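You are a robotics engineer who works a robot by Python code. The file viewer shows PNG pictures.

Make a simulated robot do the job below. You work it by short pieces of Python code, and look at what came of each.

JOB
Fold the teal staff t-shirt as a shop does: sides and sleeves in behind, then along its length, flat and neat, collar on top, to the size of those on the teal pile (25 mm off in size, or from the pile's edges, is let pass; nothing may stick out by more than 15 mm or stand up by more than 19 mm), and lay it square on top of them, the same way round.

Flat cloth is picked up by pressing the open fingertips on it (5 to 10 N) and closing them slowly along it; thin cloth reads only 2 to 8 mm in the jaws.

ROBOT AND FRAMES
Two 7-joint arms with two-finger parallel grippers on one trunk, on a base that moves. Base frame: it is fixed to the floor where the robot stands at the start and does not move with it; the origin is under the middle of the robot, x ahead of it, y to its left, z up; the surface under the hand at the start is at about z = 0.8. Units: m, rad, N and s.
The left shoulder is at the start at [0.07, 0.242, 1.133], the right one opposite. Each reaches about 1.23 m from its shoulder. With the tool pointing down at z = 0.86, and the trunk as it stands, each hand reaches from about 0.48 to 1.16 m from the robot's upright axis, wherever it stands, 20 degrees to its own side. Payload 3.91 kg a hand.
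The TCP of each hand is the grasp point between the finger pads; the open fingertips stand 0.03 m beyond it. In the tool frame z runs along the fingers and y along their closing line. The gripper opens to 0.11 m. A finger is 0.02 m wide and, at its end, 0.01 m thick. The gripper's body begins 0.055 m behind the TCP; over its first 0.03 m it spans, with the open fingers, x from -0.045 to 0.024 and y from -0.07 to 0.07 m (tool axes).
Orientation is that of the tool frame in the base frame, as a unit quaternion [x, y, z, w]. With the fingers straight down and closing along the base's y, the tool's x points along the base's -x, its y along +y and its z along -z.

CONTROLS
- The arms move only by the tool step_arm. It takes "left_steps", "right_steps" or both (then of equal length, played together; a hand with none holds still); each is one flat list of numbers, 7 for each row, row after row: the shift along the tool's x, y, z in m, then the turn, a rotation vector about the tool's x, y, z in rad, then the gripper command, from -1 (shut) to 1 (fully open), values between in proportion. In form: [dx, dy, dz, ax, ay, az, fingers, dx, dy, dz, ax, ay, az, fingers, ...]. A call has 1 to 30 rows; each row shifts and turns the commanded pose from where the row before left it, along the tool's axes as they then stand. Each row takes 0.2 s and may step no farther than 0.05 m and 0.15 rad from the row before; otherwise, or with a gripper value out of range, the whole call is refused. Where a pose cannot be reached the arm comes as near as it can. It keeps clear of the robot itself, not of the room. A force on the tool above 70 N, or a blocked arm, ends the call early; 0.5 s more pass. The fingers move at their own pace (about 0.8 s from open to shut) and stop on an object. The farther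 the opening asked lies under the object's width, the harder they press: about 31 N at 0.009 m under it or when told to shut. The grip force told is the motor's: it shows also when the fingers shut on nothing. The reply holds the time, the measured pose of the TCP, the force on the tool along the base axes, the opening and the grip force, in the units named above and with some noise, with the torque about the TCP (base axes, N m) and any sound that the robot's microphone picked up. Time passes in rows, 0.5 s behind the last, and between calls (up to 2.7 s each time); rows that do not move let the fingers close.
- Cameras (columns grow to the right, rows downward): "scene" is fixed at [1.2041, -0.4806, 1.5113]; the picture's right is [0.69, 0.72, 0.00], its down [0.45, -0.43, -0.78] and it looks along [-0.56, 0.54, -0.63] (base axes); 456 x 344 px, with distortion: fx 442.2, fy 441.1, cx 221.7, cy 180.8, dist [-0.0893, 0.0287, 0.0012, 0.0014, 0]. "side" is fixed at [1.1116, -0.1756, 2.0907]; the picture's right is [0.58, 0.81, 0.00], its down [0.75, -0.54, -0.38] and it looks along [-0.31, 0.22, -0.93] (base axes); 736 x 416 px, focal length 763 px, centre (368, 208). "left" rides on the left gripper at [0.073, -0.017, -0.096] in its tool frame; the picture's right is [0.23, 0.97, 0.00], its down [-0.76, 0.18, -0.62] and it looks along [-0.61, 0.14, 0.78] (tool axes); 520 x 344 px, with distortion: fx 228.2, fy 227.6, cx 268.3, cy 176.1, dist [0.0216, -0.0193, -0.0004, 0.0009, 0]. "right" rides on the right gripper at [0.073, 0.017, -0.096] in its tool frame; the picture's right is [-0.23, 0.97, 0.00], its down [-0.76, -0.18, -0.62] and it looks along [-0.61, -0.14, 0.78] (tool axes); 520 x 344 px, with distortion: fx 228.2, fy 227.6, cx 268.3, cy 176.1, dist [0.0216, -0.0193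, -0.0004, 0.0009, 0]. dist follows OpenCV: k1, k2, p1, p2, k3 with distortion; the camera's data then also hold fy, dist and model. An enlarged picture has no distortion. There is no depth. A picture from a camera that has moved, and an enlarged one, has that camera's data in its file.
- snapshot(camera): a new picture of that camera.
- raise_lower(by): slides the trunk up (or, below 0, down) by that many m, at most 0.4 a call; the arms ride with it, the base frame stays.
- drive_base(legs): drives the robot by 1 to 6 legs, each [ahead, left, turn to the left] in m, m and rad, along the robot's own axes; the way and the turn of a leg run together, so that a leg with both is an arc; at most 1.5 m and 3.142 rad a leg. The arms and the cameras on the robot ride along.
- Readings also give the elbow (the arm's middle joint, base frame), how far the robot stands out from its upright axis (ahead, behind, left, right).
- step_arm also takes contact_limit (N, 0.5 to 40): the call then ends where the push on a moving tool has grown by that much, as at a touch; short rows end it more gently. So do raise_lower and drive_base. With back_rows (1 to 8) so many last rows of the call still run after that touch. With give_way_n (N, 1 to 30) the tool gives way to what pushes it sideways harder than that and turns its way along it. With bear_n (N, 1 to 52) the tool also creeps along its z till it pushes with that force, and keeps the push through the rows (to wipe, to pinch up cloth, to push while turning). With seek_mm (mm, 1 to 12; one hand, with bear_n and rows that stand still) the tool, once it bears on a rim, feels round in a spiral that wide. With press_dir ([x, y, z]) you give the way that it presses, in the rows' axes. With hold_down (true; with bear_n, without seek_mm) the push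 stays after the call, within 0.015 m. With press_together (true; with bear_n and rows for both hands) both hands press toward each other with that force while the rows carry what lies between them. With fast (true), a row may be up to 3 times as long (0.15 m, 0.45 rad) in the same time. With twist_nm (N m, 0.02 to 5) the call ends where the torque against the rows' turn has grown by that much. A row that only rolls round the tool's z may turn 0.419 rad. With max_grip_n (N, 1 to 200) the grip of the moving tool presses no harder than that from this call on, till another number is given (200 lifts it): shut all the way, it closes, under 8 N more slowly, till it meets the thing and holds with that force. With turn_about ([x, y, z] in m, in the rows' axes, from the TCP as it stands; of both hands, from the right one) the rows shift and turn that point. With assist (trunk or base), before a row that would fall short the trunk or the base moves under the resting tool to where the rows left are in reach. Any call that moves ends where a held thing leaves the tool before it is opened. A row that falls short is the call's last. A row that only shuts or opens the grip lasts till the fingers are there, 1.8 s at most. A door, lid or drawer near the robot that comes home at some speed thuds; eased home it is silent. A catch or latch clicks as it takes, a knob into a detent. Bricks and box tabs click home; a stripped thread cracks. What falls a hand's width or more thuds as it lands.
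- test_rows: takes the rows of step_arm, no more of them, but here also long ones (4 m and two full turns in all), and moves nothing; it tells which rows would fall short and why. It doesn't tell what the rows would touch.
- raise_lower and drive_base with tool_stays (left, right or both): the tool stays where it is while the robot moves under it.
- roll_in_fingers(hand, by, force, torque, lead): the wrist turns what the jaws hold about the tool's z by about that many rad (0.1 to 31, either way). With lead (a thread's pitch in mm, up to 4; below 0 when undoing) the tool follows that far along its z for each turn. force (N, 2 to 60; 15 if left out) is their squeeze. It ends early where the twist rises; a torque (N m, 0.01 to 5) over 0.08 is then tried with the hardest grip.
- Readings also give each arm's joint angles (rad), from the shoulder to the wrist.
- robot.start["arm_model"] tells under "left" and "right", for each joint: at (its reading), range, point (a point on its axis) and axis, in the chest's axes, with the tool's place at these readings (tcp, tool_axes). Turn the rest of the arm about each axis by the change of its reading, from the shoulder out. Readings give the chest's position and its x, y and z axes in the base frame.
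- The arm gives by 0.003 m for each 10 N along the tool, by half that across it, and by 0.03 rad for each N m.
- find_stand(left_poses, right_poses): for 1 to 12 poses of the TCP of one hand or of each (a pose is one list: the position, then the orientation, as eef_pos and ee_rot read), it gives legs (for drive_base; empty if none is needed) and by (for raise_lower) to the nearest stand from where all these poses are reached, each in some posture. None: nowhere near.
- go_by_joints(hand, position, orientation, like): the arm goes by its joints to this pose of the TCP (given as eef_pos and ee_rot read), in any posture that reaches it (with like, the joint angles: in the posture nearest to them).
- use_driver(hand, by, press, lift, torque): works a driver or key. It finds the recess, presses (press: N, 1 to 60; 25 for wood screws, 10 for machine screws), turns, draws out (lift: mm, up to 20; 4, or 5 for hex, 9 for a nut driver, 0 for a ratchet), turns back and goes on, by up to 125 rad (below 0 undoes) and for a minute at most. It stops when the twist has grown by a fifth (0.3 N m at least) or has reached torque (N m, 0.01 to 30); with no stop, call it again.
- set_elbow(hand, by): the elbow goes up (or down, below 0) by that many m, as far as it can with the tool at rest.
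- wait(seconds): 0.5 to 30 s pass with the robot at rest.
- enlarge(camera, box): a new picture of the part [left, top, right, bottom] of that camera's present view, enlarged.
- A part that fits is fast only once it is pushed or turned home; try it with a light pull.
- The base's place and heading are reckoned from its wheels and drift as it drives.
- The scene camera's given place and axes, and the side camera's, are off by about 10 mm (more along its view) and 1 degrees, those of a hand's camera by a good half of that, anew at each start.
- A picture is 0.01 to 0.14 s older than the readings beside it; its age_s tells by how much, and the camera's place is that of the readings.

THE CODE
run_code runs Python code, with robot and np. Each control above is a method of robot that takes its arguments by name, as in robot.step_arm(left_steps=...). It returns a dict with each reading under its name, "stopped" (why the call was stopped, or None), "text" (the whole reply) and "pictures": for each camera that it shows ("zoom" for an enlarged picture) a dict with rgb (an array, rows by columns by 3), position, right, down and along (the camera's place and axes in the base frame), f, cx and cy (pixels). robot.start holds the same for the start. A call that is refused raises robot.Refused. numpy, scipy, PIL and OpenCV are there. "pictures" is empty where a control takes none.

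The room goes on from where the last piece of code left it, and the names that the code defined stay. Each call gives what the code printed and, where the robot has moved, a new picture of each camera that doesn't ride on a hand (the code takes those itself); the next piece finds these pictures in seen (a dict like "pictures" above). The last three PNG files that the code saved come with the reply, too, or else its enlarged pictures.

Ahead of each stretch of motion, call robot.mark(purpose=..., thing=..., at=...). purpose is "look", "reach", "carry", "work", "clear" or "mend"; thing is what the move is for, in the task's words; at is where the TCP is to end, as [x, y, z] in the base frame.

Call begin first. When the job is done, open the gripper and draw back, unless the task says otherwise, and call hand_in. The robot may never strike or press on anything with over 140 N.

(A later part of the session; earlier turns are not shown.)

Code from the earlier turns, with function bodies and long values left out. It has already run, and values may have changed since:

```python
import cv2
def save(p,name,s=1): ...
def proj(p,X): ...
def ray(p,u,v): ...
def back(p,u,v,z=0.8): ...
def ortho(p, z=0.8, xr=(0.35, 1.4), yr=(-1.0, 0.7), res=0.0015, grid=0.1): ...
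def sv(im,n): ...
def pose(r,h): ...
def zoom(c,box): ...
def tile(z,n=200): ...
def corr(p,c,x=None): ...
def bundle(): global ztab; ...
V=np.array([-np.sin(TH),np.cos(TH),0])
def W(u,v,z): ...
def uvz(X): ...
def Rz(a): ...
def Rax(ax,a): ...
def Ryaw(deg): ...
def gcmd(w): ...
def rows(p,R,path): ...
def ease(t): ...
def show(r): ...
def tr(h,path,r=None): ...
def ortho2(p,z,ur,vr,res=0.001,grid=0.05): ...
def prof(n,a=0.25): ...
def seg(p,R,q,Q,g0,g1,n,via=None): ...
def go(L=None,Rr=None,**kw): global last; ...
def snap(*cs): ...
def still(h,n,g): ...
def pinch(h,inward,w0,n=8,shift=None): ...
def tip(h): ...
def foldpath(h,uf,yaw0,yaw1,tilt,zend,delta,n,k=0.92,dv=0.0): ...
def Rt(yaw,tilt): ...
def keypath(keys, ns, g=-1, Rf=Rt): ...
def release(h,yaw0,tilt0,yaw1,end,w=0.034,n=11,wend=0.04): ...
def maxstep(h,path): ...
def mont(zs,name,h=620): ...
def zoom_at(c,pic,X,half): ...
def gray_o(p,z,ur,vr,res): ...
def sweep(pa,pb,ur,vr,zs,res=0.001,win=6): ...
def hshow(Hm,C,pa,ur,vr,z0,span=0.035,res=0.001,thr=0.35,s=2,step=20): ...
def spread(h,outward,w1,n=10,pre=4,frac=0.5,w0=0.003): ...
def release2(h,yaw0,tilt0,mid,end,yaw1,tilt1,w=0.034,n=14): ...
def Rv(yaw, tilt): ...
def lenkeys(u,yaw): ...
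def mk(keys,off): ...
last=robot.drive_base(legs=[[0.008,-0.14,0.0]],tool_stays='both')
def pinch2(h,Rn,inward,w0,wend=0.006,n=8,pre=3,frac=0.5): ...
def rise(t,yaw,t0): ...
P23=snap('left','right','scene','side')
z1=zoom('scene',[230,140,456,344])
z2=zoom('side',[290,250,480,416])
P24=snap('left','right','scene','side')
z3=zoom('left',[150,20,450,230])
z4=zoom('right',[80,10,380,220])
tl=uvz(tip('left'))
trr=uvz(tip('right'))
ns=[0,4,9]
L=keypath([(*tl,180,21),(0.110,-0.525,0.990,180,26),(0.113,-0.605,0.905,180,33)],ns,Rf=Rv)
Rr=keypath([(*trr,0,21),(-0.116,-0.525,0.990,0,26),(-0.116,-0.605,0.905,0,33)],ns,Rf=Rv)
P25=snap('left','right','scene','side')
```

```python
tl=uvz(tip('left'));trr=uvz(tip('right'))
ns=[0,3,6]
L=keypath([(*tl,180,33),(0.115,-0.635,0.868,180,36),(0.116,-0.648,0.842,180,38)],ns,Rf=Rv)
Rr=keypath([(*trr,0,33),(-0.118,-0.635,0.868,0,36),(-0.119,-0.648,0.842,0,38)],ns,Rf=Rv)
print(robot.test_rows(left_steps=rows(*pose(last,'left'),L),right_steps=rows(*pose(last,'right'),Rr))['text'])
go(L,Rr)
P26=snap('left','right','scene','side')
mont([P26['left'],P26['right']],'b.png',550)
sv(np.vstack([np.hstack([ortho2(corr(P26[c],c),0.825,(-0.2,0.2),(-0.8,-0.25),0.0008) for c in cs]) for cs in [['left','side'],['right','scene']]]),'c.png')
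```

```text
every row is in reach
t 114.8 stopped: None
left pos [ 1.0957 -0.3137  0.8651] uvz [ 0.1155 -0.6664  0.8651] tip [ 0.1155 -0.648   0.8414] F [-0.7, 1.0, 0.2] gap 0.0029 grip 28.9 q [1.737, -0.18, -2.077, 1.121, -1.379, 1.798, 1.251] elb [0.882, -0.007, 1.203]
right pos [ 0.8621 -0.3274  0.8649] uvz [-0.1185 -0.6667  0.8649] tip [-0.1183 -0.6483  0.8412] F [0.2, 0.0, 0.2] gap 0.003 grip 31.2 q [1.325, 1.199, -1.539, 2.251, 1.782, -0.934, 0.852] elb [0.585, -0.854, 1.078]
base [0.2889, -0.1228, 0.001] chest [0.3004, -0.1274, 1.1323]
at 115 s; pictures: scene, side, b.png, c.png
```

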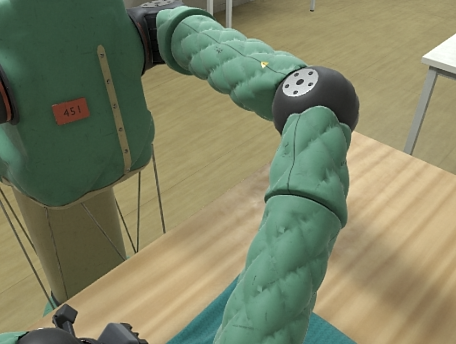

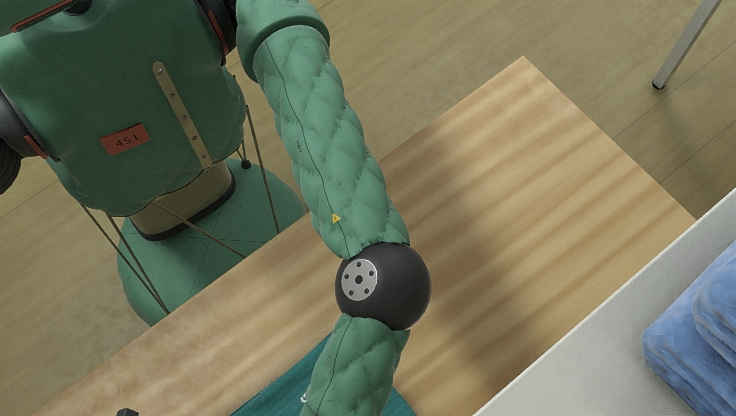

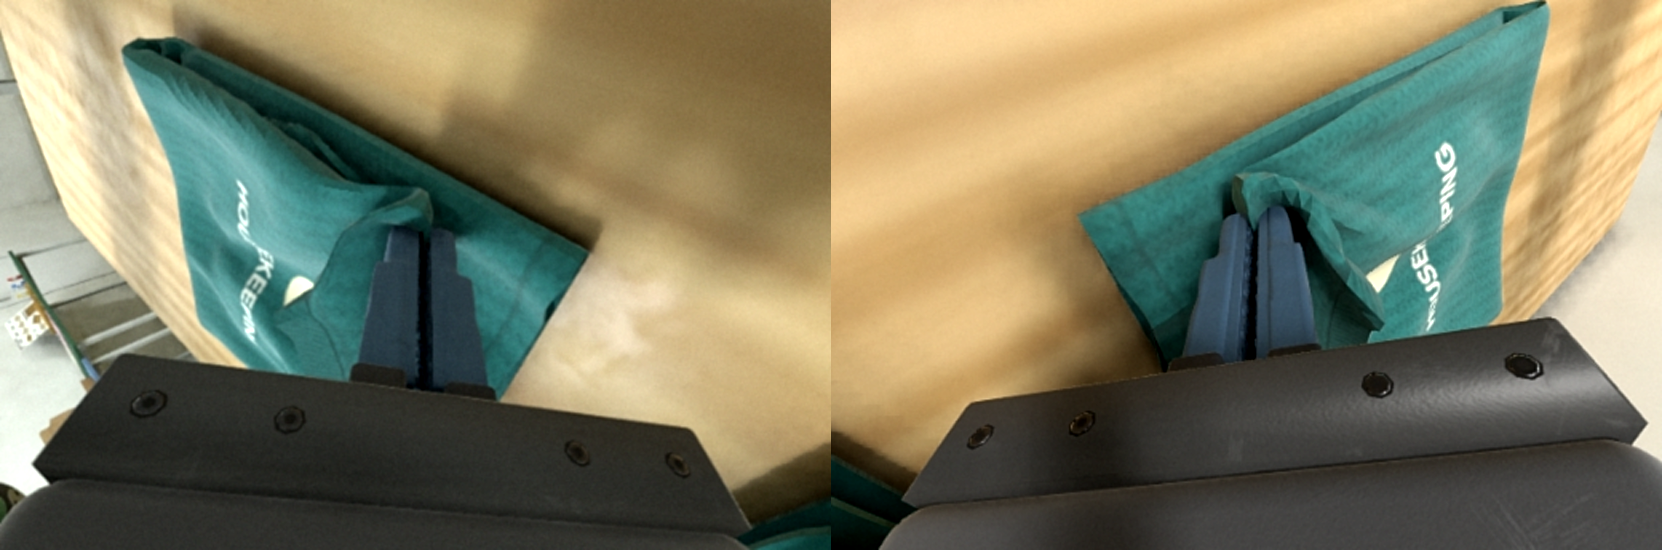

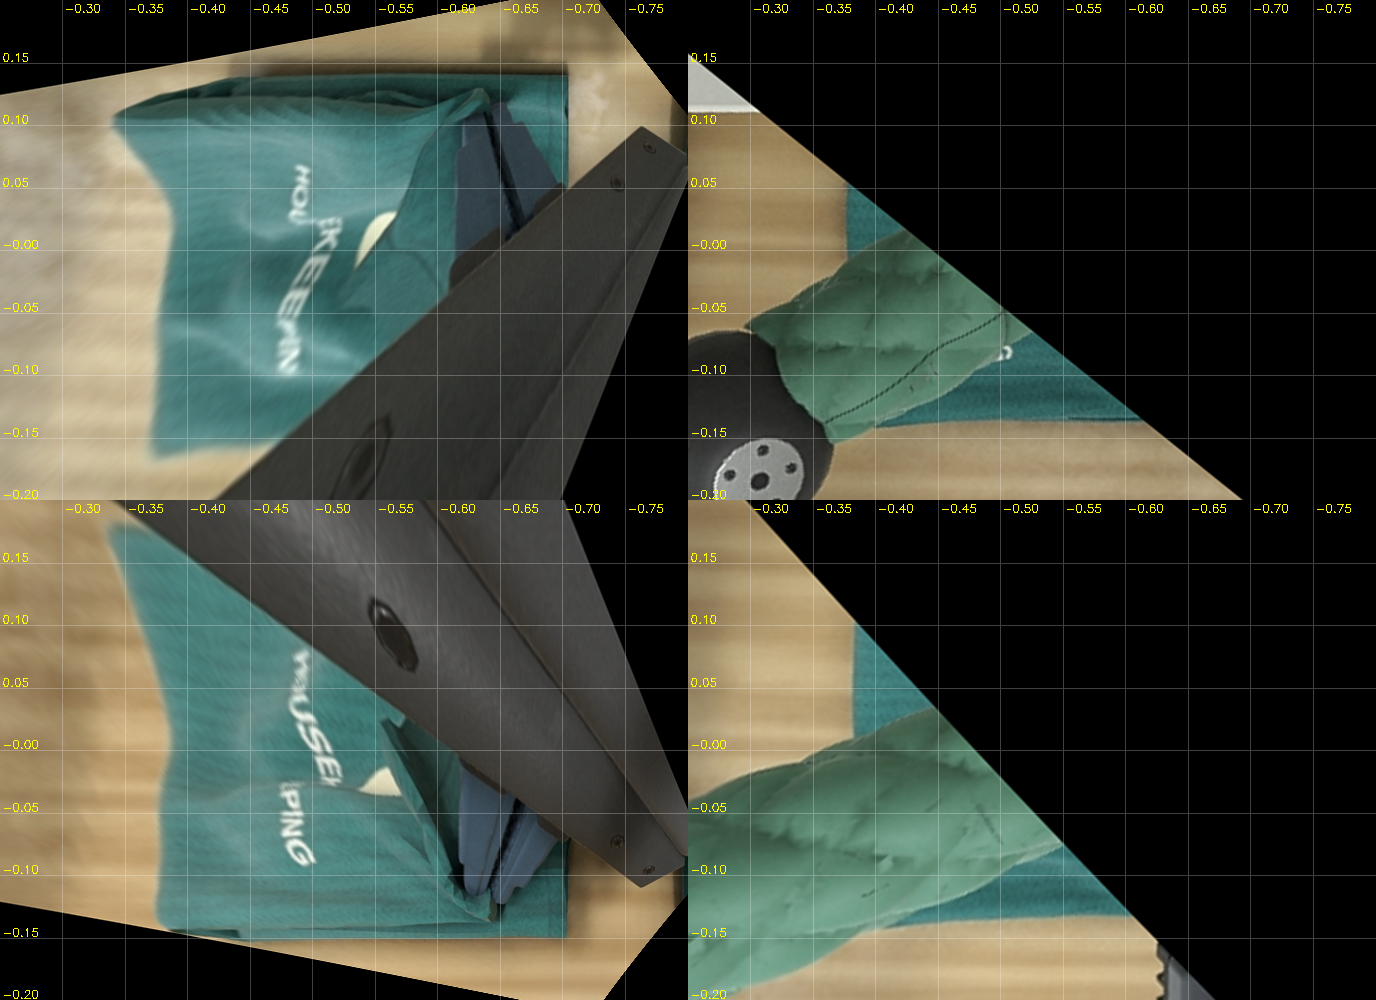

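```python
def hires(c,nx=3,ny=3,s=3,vmax=None):
    p=robot.snapshot(camera=c)['pictures'][c]; H,Wd=p['rgb'].shape[:2]
    out=np.zeros((H*s,Wd*s,3),np.uint8); f=p['f']*s; cx=p['cx']*s; cy=p['cy']*s
    uu,vv=np.meshgrid(np.arange(Wd*s),np.arange(H*s))
    for i in range(nx):
        for j in range(ny):
            z=zoom(c,[max(0,i*Wd/nx-4),max(0,j*H/ny-4),min(Wd,(i+1)*Wd/nx+4),min(H,(j+1)*H/ny+4)])
            a=((uu-cx)/f*z['f']+z['cx']).astype(np.float32); b=((vv-cy)/f*z['f']+z['cy']).astype(np.float32)
            h,w=z['rgb'].shape[:2]; m=(a>1)&(a<w-2)&(b>1)&(b<h-2)
            im=cv2.remap(np.ascontiguousarray(z['rgb']),a,b,cv2.INTER_LINEAR); out[m]=im[m]
    q={k:p[k] for k in('position','right','down','along')}; q.update(rgb=out,f=f,cx=cx,cy=cy)
    return corr(q,c)
HA={c:hires(c) for c in('left','right')}
def release3(h,yaw,tilt0,mid,end,tilt1=0,w=0.034,n=13,wend=0.003):
    t=uvz(tip(h)); a=np.radians(tilt0)
    up=np.array([0,np.cos(a),np.sin(a)]); bk=np.array([0,-np.sin(a),np.cos(a)])
    k1=t+up*(w/2-0.002)*0.8+bk*0.006; k2=k1+bk*0.035
    path=keypath([(*t,yaw,tilt0),(*k1,yaw,tilt0),(*k2,yaw,tilt0*0.85),(*mid,yaw,tilt0*0.35),(*end,yaw,tilt1)],[0,3,6,10,n],Rf=Rv)
    ws=[w*0.45,w*0.8,w]+[w]*4+[wend]*(n-7)
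    return [(p,R,gcmd(x)) for (p,R,_),x in zip(path,ws)]
L=release3('left',180,38,(0.112,-0.62,0.92),(0.108,-0.56,0.93),wend=0.004);Rr=release3('right',0,38,(-0.115,-0.62,0.92),(-0.112,-0.56,0.93),wend=0.004)
print(maxstep('left',L),robot.test_rows(left_steps=rows(*pose(last,'left'),L),right_steps=rows(*pose(last,'right'),Rr))['text'])
robot.mark(purpose='clear',thing='shoulders of the teal t-shirt',at=[float(x) for x in L[-1][0]])
go(L,Rr)
HB={c:hires(c) for c in('left','right')}
save(HB['left'],'l.png');save(HB['right'],'r.png')
```

```text
(np.float64(0.0288), np.float64(0.096)) every row is in reach
t 118.6 stopped: None
left pos [ 1.0829 -0.207   0.961 ] uvz [ 0.1088 -0.5591  0.961 ] tip [ 0.1088 -0.5589  0.931 ] F [0.0, -0.1, 0.0] gap 0.0037 grip 0.0 q [1.805, 0.298, -1.831, 1.585, -1.36, 1.386, 1.299] elb [0.875, 0.246, 1.245]
right pos [ 0.8617 -0.2202  0.9608] uvz [-0.1128 -0.5597  0.9608] tip [-0.1128 -0.5594  0.9308] F [0.1, -0.3, 0.1] gap 0.0045 grip 0.1 q [1.649, 0.771, -1.6, 2.262, 1.621, -1.548, 1.433] elb [0.773, -0.714, 1.164]
base [0.2889, -0.1227, 0.001] chest [0.3014, -0.1237, 1.1319]
at 119 s; pictures: scene, side, l.png, r.png
```

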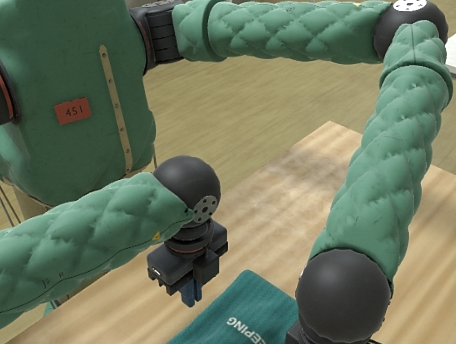

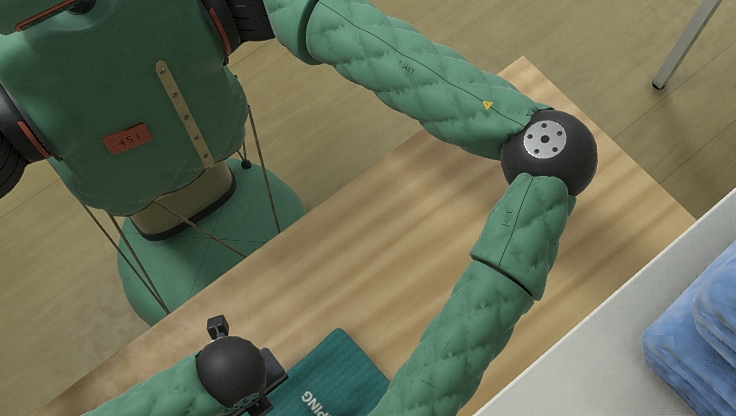

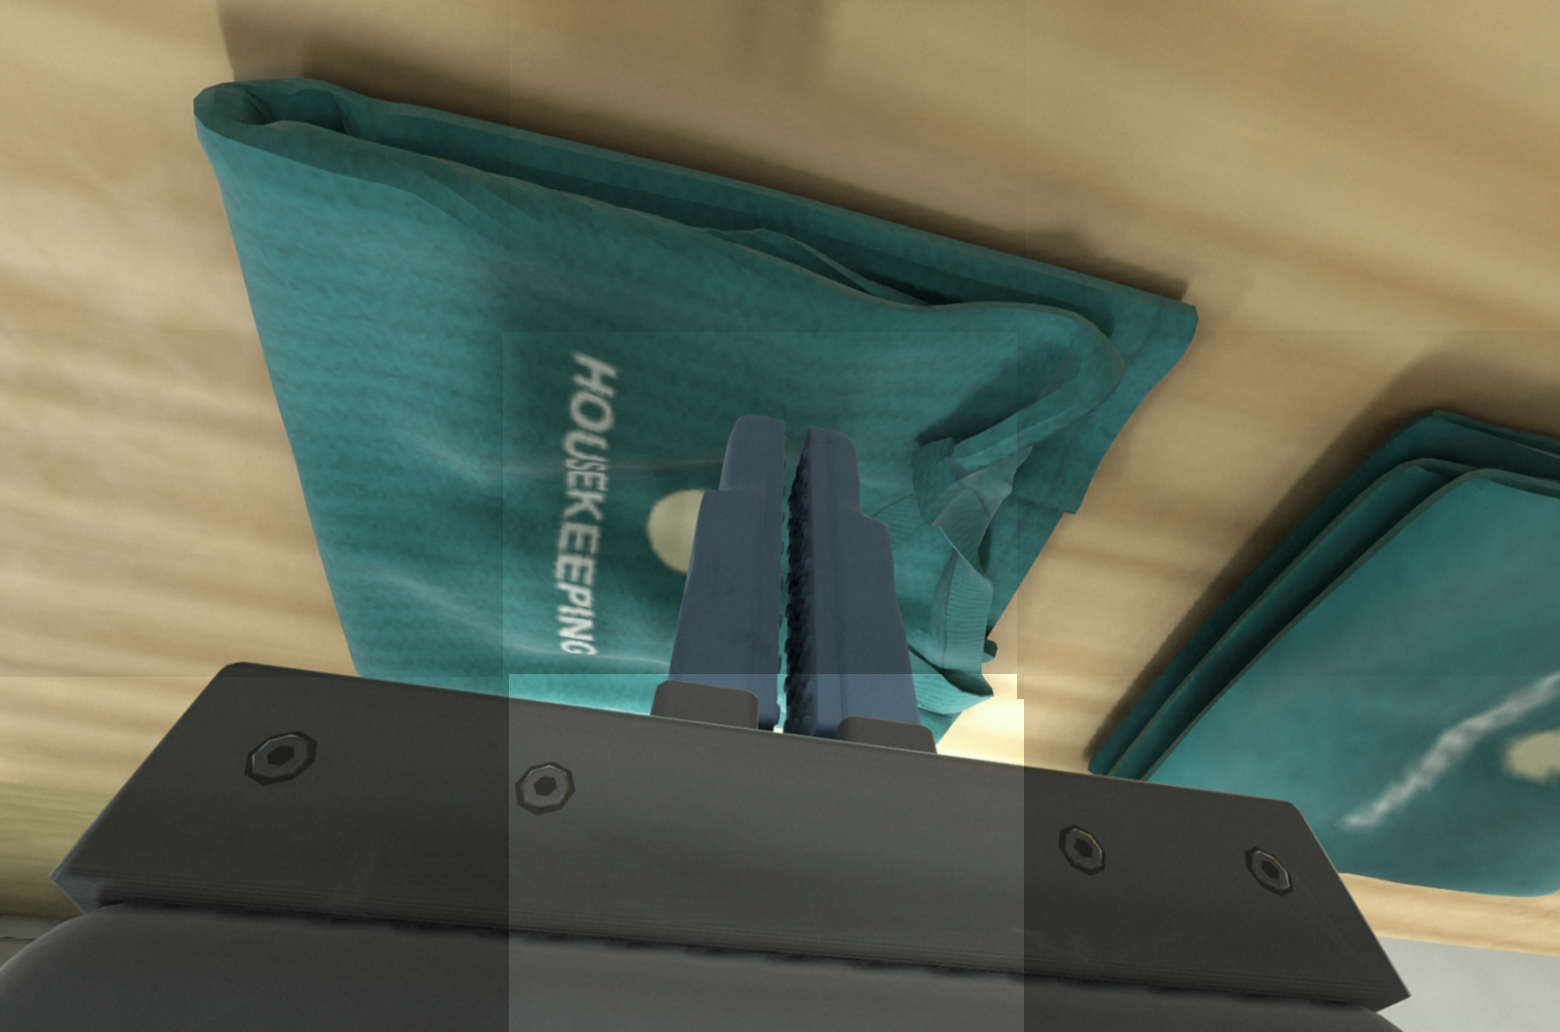

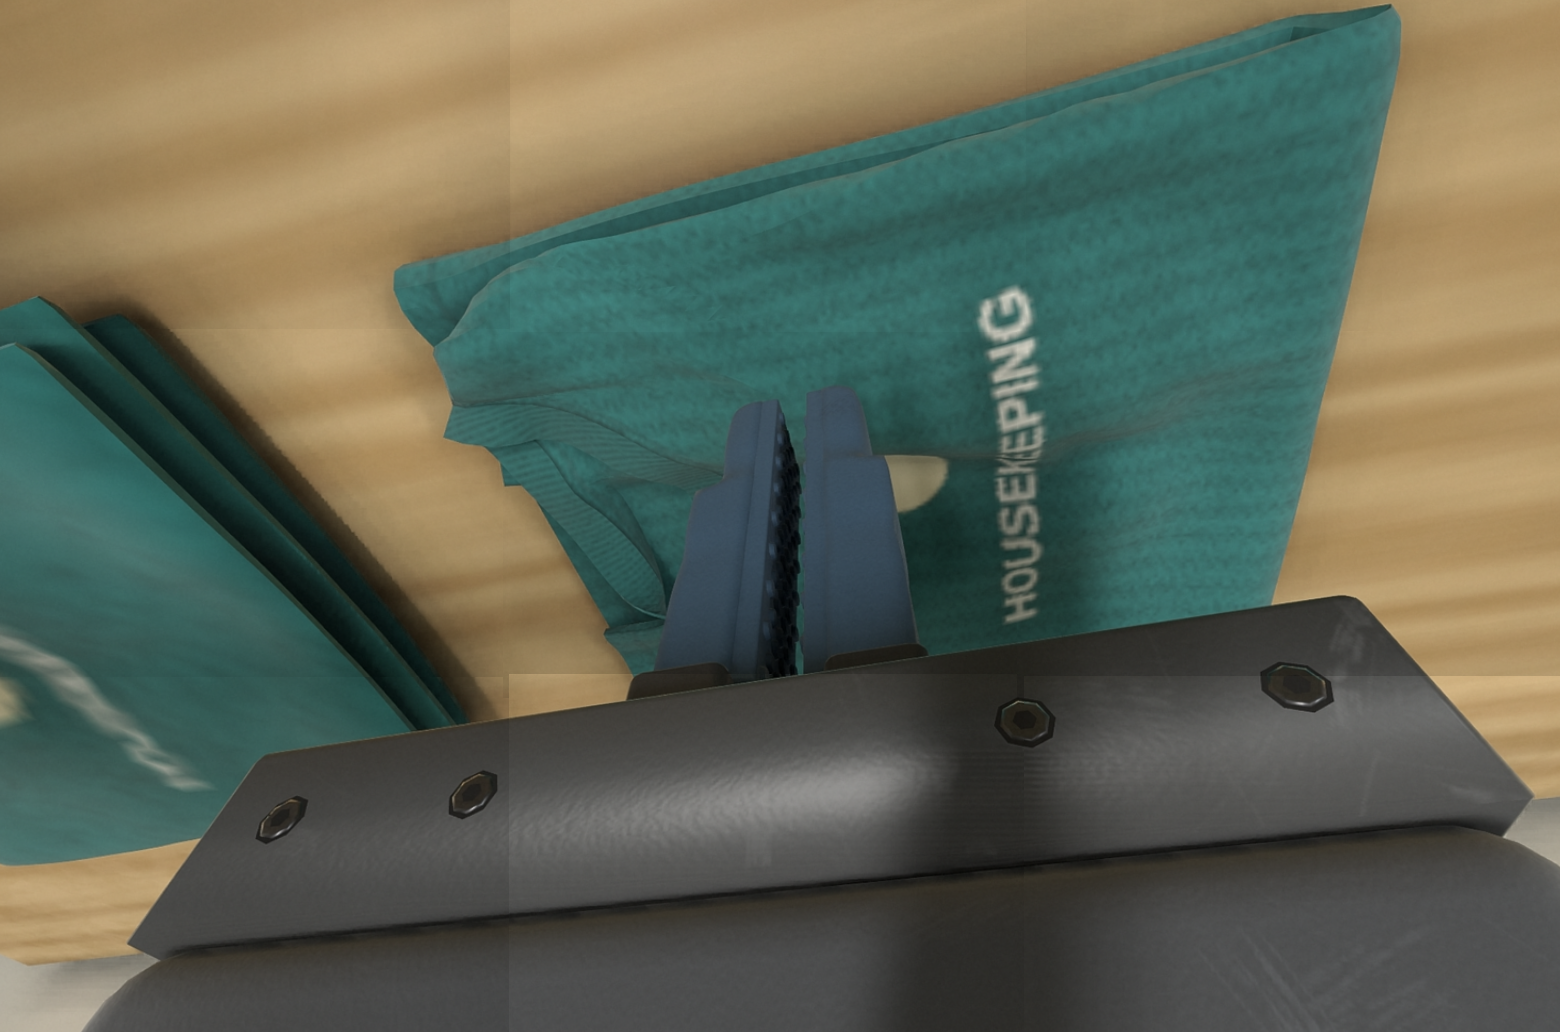

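```python
def gray_o(p,z,ur,vr,res):
    s=max(1.0,res*p['f']/0.25)
    im=ortho2(p,z,ur,vr,res,grid=0).astype(np.float32); g=np.log(im[...,1]+5)
    m=(im[...,1]>im[...,0]*1.25)&(im[...,1]>im[...,2]*0.9)|((im.min(-1)>120)&(im[...,2]>im[...,0]*0.85)&(im[...,1]>=im[...,0]))
    return g,m
def sweep(pa,pb,ur,vr,zs,res=0.001,win=6):
    sc=[]
    for z in zs:
        o=[];ms=[]
        for p in(pa,pb):
            g,m=gray_o(p,z,ur,vr,res); g=cv2.GaussianBlur(g,(0,0),0.9)-cv2.GaussianBlur(g,(0,0),3.5); g=np.clip(g,-0.04,0.04)
            m=cv2.erode(m.astype(np.uint8),np.ones((3,3))); o.append(g*m);ms.append(m)
        B=lambda a:cv2.GaussianBlur(a,(0,0),win)
        sc.append(B(o[0]*o[1])/np.sqrt(B(o[0]**2)*B(o[1]**2)+1e-11)*(ms[0]*ms[1]))
    sc=np.array(sc); return np.asarray(zs)[sc.argmax(0)],sc.max(0)
ur=(-0.16,0.16);vr=(-0.74,-0.35);zs2=np.arange(0.80,0.865,0.001)
R1=sweep(HA['left'],HB['left'],ur,vr,zs2);R2=sweep(HA['right'],HB['right'],ur,vr,zs2);R3=sweep(HB['left'],HB['right'],ur,vr,zs2)
X=W(-0.05,-0.45,0.82);Ps=snap('scene','side')
R4=sweep(zoom_at('scene',Ps['scene'],X,0.12),zoom_at('side',Ps['side'],X,0.12),ur,vr,zs2)
sv(hshow(*R1,HB['left'],ur,vr,0.8,span=0.055,thr=0.3),'a.png');sv(hshow(*R2,HB['right'],ur,vr,0.8,span=0.055,thr=0.3),'b.png')
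a=hshow(*R3,HB['left'],ur,vr,0.8,span=0.055,thr=0.3);b=hshow(*R4,HB['left'],ur,vr,0.8,span=0.055,thr=0.3)
sv(np.hstack([a[:,a.shape[1]//2:],b[:,b.shape[1]//2:]]),'c.png')
```

```text
at 119 s; pictures: a.png, b.png, c.png
```

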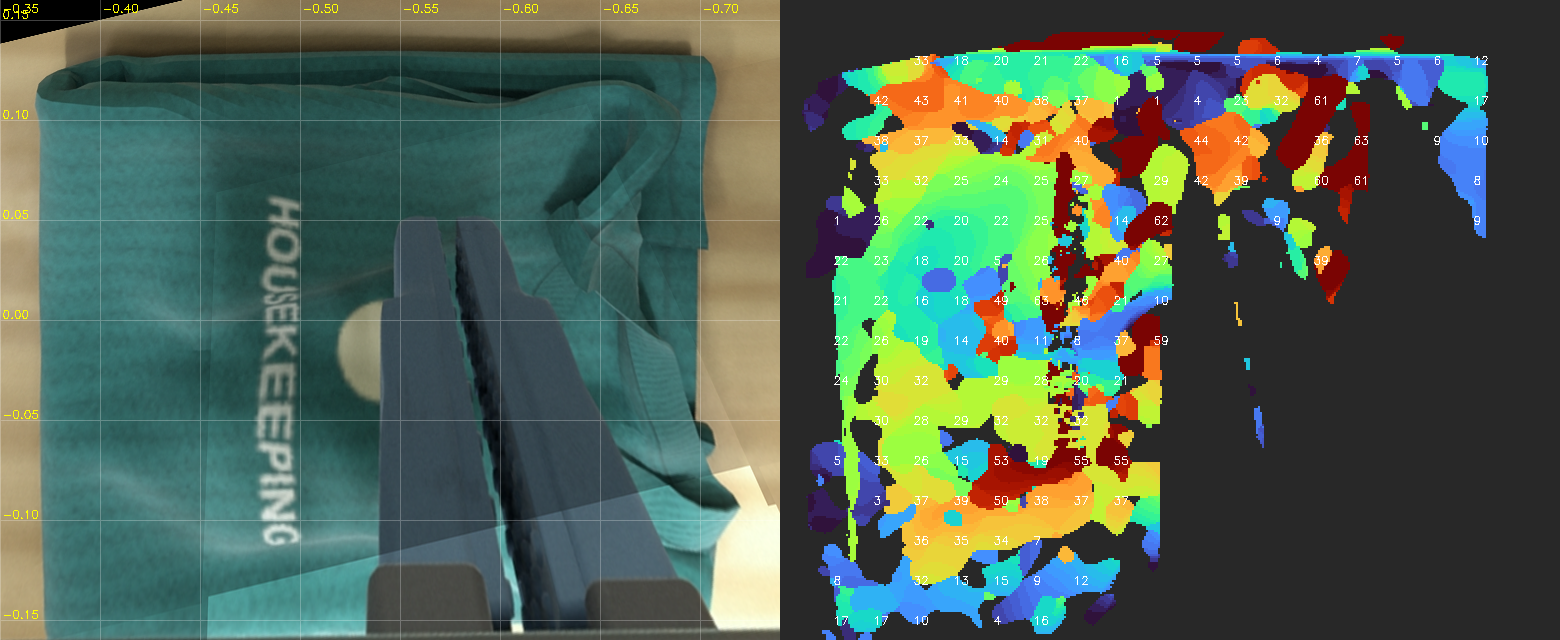

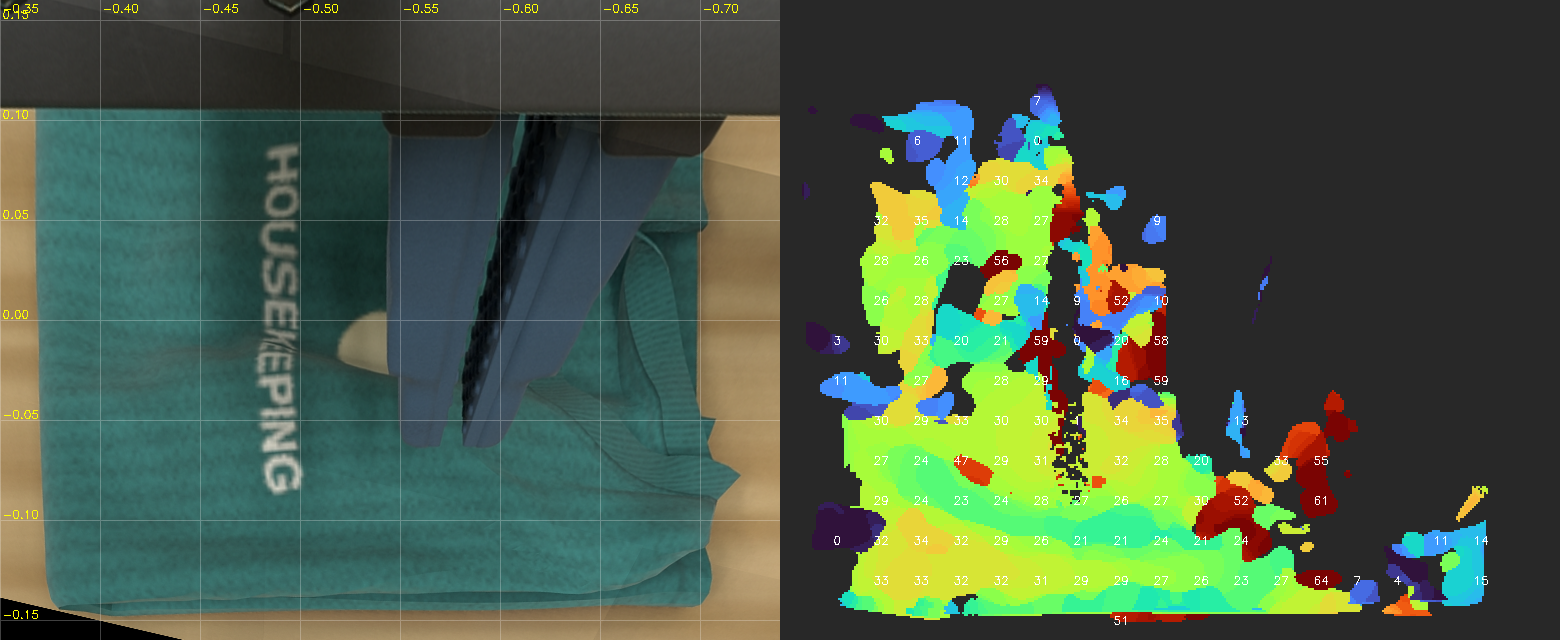

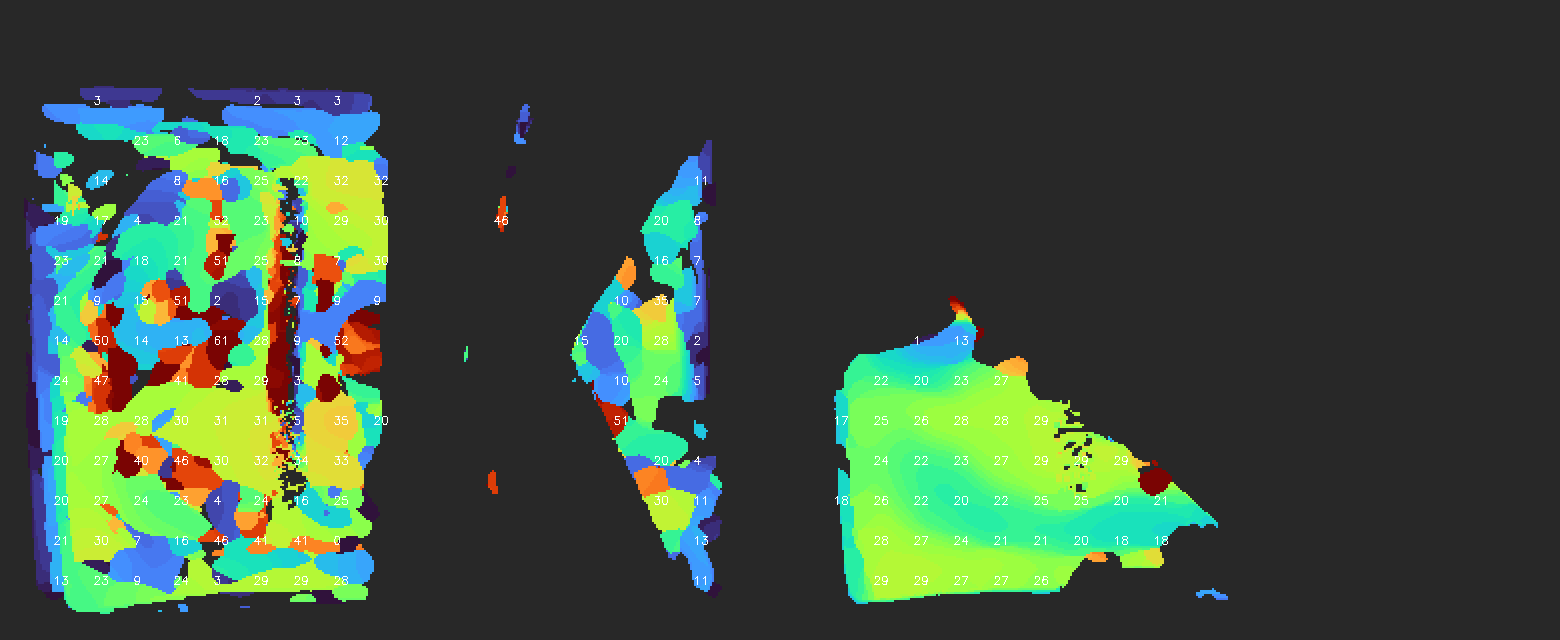

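```python
for px in [(955,437),(915,450),(1060,345),(1125,365),(1030,440),(945,528),(990,580),(1195,312),(1075,513),(990,693),(195,105)]:
    print(px,[uvz(back(HB['left'],*px,z)).round(3)[:2] for z in (0.81,0.83,0.845)])
z=zoom('left',[270,80,420,240]);mont([z],'a.png',800)
```

```text
(955, 437) [array([ 0.059, -0.638]), array([ 0.07 , -0.631]), array([ 0.078, -0.625])]
(915, 450) [array([ 0.05 , -0.624]), array([ 0.061, -0.618]), array([ 0.069, -0.613])]
(1060, 345) [array([ 0.106, -0.662]), array([ 0.113, -0.653]), array([ 0.118, -0.645])]
(1125, 365) [array([ 0.105, -0.69 ]), array([ 0.112, -0.678]), array([ 0.117, -0.669])]
(1030, 440) [array([ 0.065, -0.669]), array([ 0.075, -0.659]), array([ 0.083, -0.651])]
(945, 528) [array([ 0.013, -0.651]), array([ 0.027, -0.643]), array([ 0.038, -0.636])]
(990, 580) [array([-0.012, -0.684]), array([ 0.004, -0.673]), array([ 0.016, -0.664])]
(1195, 312) [array([ 0.13 , -0.704]), array([ 0.134, -0.691]), array([ 0.138, -0.681])]
(1075, 513) [array([ 0.035, -0.705]), array([ 0.047, -0.692]), array([ 0.057, -0.682])]
(990, 693) [array([-0.094, -0.719]), array([-0.071, -0.705]), array([-0.054, -0.694])]
(195, 105) [array([ 0.116, -0.368]), array([ 0.122, -0.382]), array([ 0.127, -0.393])]
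at 119 s; pictures: a.png
```

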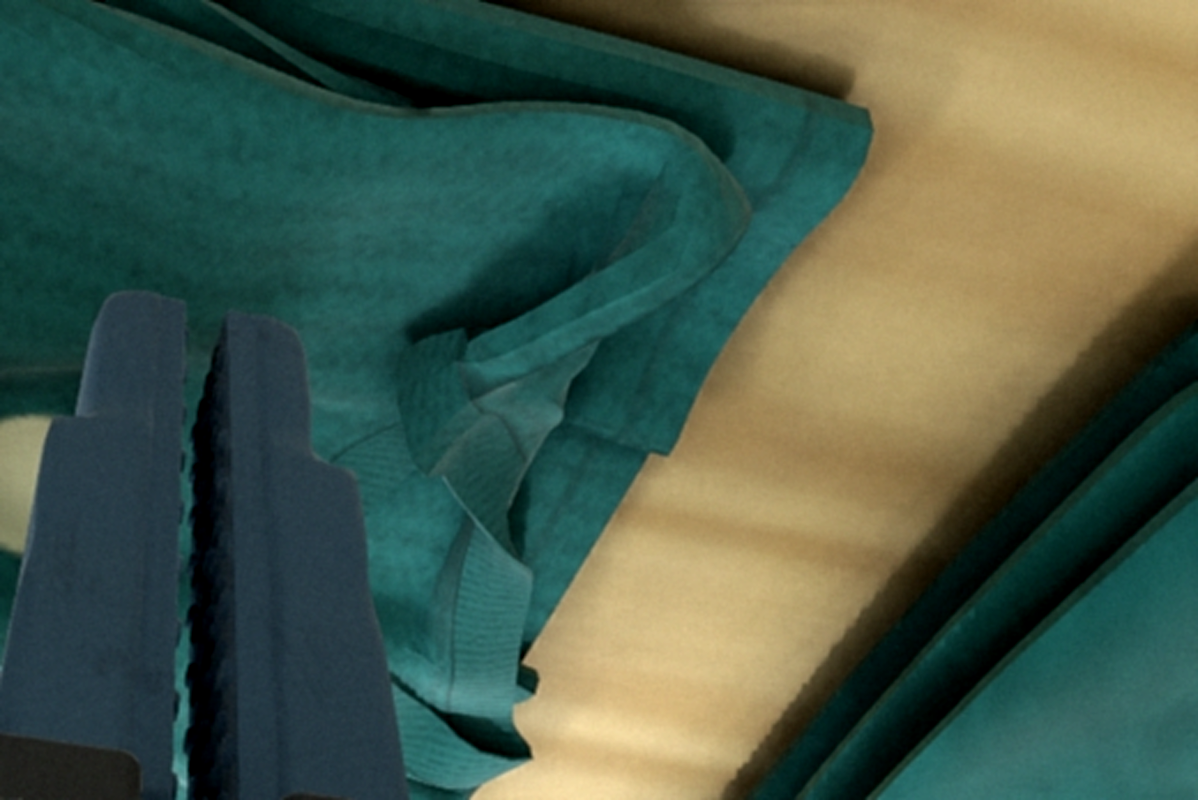

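```python
tl=uvz(tip('left'))
robot.mark(purpose='work',thing='smooth out the far shoulder and collar of the teal t-shirt',at=[float(x) for x in W(0.08,-0.645,0.845)])
go(keypath([(*tl,180,0),(0.084,-0.586,0.868,180,-0.5),(0.080,-0.590,0.826,180,-0.5)],[0,3,6],g=gcmd(0.004),Rf=Rv),None)
go(still('left',6,gcmd(0.004)),None,bear_n=4)
mont([zoom('left',[130,40,430,240])],'a.png',600)
```

```text
t 121.0 stopped: None
left pos [ 1.0551 -0.2402  0.8553] uvz [ 0.0792 -0.5907  0.8553] tip [ 0.0791 -0.5911  0.8253] F [0.2, 0.1, 0.4] gap 0.0037 grip 0.0 q [1.702, 0.248, -1.89, 1.606, -1.454, 1.265, 1.372] elb [0.889, 0.22, 1.192]
right pos [ 0.8618 -0.2202  0.9608] uvz [-0.1127 -0.5597  0.9608] tip [-0.1127 -0.5594  0.9308] F [0.4, -0.1, 0.2] gap 0.0045 grip 0.1 q [1.648, 0.77, -1.602, 2.262, 1.62, -1.548, 1.433] elb [0.773, -0.714, 1.164]
base [0.2889, -0.1228, 0.001] chest [0.3015, -0.124, 1.1329]
t 122.5 stopped: None
left pos [ 1.0559 -0.2406  0.847 ] uvz [ 0.08   -0.5911  0.847 ] tip [ 0.0799 -0.5915  0.817 ] F [-0.4, 0.2, 0.9] gap 0.0037 grip 0.0 q [1.693, 0.246, -1.894, 1.6, -1.461, 1.258, 1.372] elb [0.89, 0.218, 1.187]
right pos [ 0.8618 -0.2202  0.9608] uvz [-0.1127 -0.5597  0.9608] tip [-0.1127 -0.5594  0.9308] F [0.4, -0.1, 0.2] gap 0.0045 grip 0.0 q [1.648, 0.77, -1.602, 2.26, 1.62, -1.548, 1.433] elb [0.773, -0.714, 1.164]
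base [0.2889, -0.1228, 0.001] chest [0.3014, -0.1239, 1.1329]
at 123 s; pictures: scene, side, a.png
```

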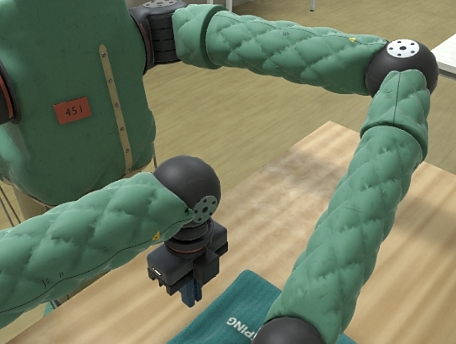

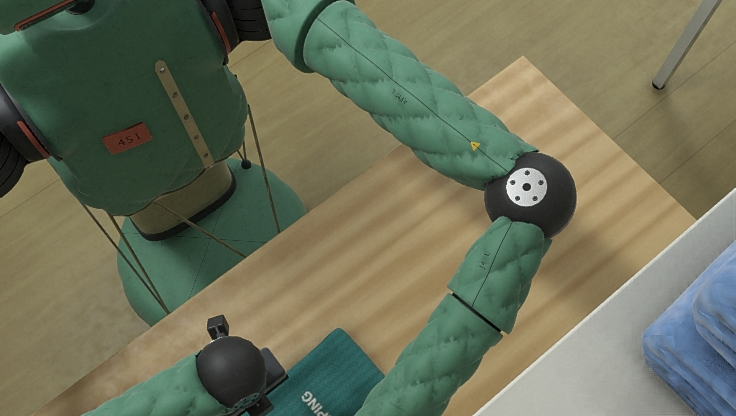

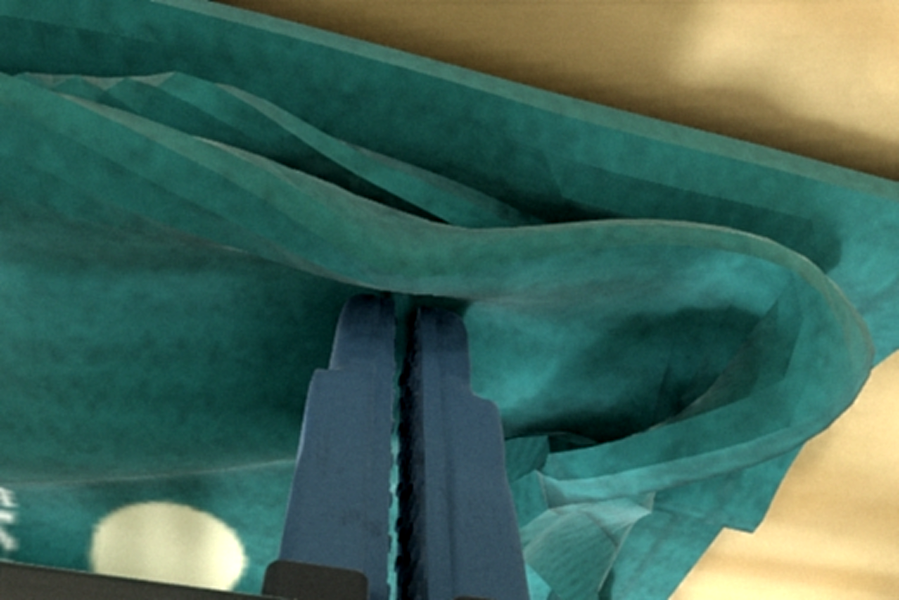

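```python
go(spread('left',-V,0.11,n=10,pre=3,w0=0.004),None,bear_n=3)
HC={c:hires(c) for c in('left','right')}
save(HC['left'],'l.png');save(HC['right'],'r.png')
```

```text
t 125.6 stopped: None
left pos [ 1.0587 -0.2937  0.8432] uvz [ 0.0797 -0.6443  0.8432] tip [ 0.0798 -0.6445  0.8132] F [0.1, 0.9, 2.1] gap 0.11 grip 0.0 q [1.676, 0.152, -1.881, 1.517, -1.457, 1.271, 1.393] elb [0.898, 0.168, 1.179]
right pos [ 0.8618 -0.2202  0.9608] uvz [-0.1127 -0.5597  0.9608] tip [-0.1127 -0.5594  0.9308] F [0.3, -0.1, 0.2] gap 0.0045 grip 0.0 q [1.648, 0.77, -1.602, 2.26, 1.62, -1.548, 1.433] elb [0.773, -0.713, 1.164]
base [0.2889, -0.1228, 0.003] chest [0.3014, -0.1245, 1.1329]
at 126 s; pictures: scene, side, l.png, r.png
```

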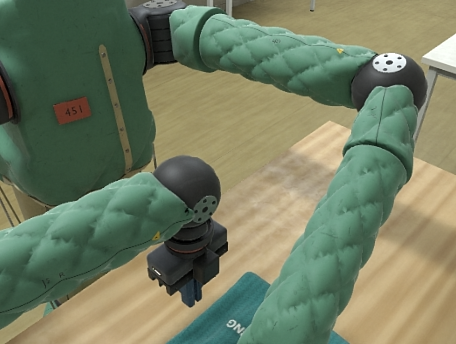

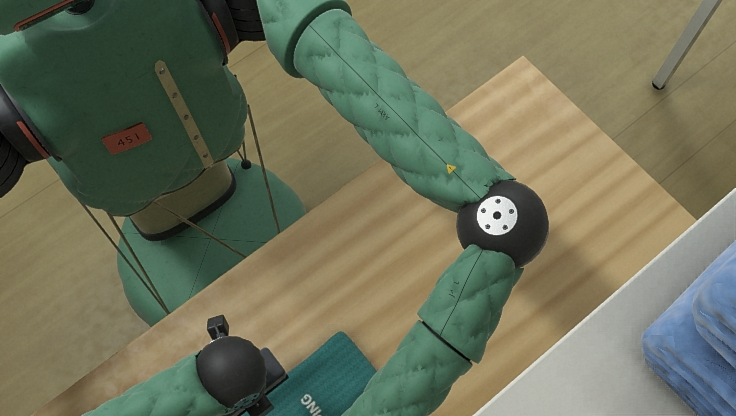

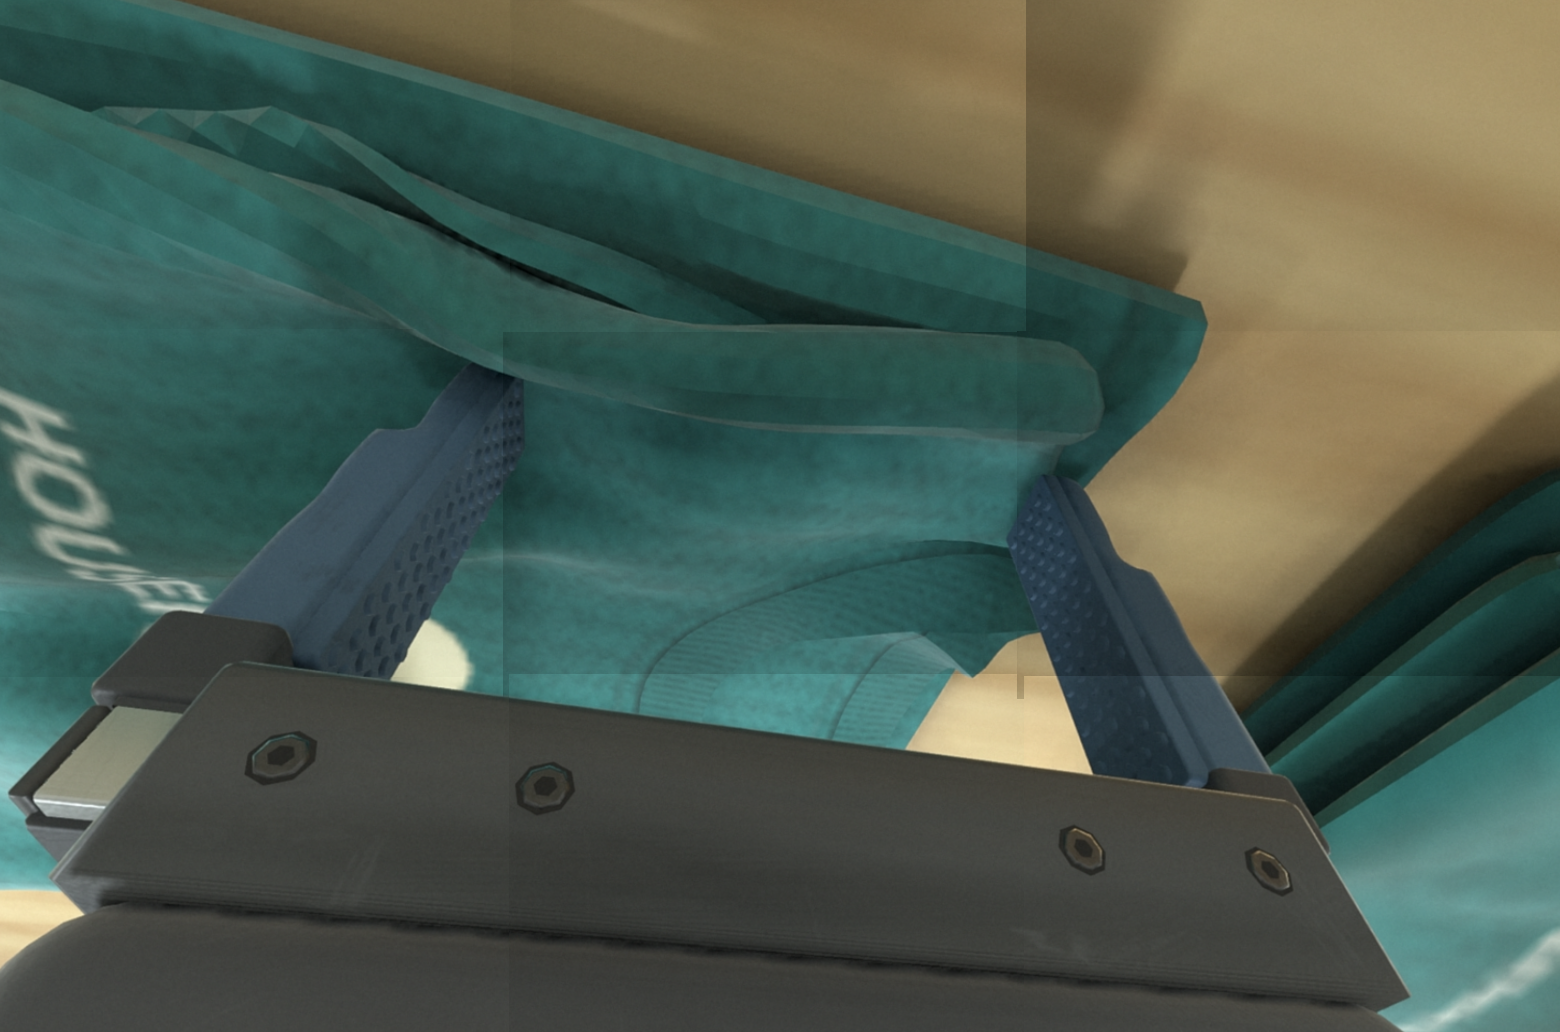

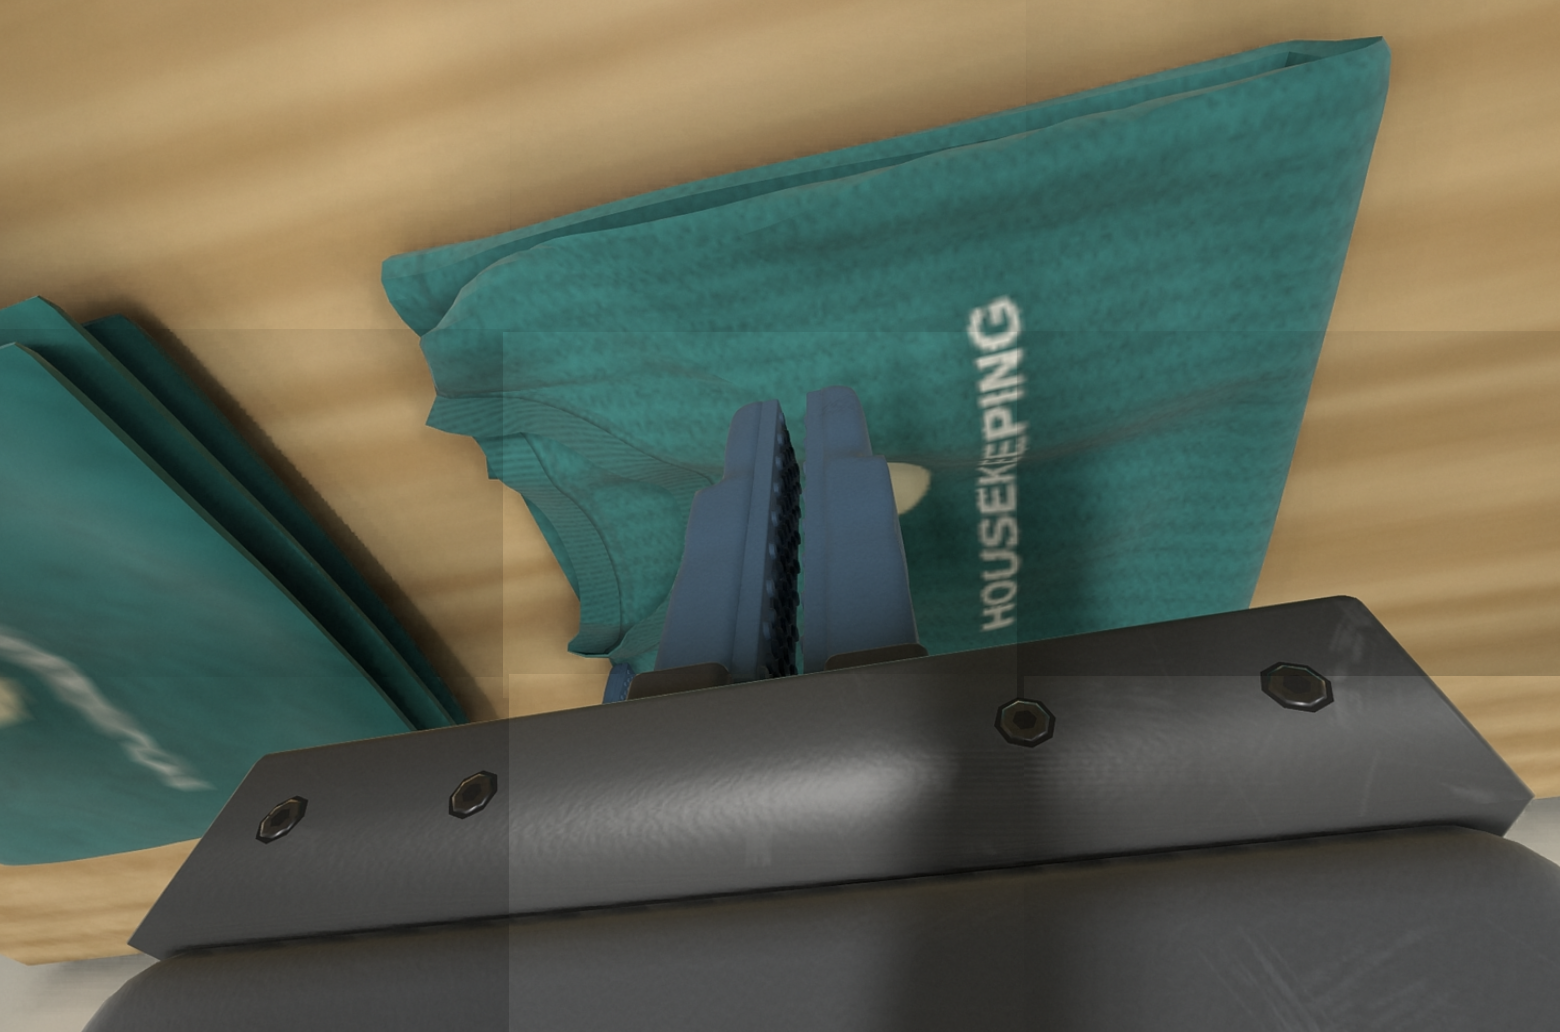

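```python
tl=uvz(tip('left'));trr=uvz(tip('right'))
L=keypath([(*tl,180,-0.5),(tl[0],tl[1],0.85,180,0),(0.108,-0.66,0.92,180,0)],[0,3,7],Rf=Rv)
L=[(p,R,gcmd(w)) for (p,R,_),w in zip(L,[.11,.11,.11,.11,.09,.07,.05])]
Rr=keypath([(*trr,0,0),(-0.113,-0.66,0.92,0,0)],[0,7],g=gcmd(0.05),Rf=Rv)
robot.mark(purpose='reach',thing='collar end of the folded teal t-shirt',at=[float(x) for x in W(0.108,-0.66,0.84)])
go(L,Rr)
HD={c:hires(c) for c in('left','right')}
save(HD['left'],'l.png');save(HD['right'],'r.png')
sv(np.hstack([ortho2(HD[c],0.825,(-0.18,0.18),(-0.78,-0.35),0.0006) for c in ['left','right']]),'c.png')
```

```text
t 128.3 stopped: None
left pos [ 1.0872 -0.3069  0.9497] uvz [ 0.1074 -0.6591  0.9497] tip [ 0.1073 -0.6593  0.9197] F [-0.1, 0.1, 0.0] gap 0.0503 grip 0.1 q [1.761, 0.133, -1.796, 1.436, -1.358, 1.391, 1.319] elb [0.892, 0.157, 1.225]
right pos [ 0.8669 -0.3207  0.9503] uvz [-0.1133 -0.6603  0.9503] tip [-0.1133 -0.6604  0.9203] F [-0.1, 0.0, 0.1] gap 0.0503 grip 0.1 q [1.648, 0.974, -1.62, 2.292, 1.602, -1.555, 1.26] elb [0.694, -0.79, 1.155]
base [0.2889, -0.1228, 0.001] chest [0.3011, -0.1254, 1.1303]
at 128 s; pictures: scene, side, l.png, r.png, c.png
```

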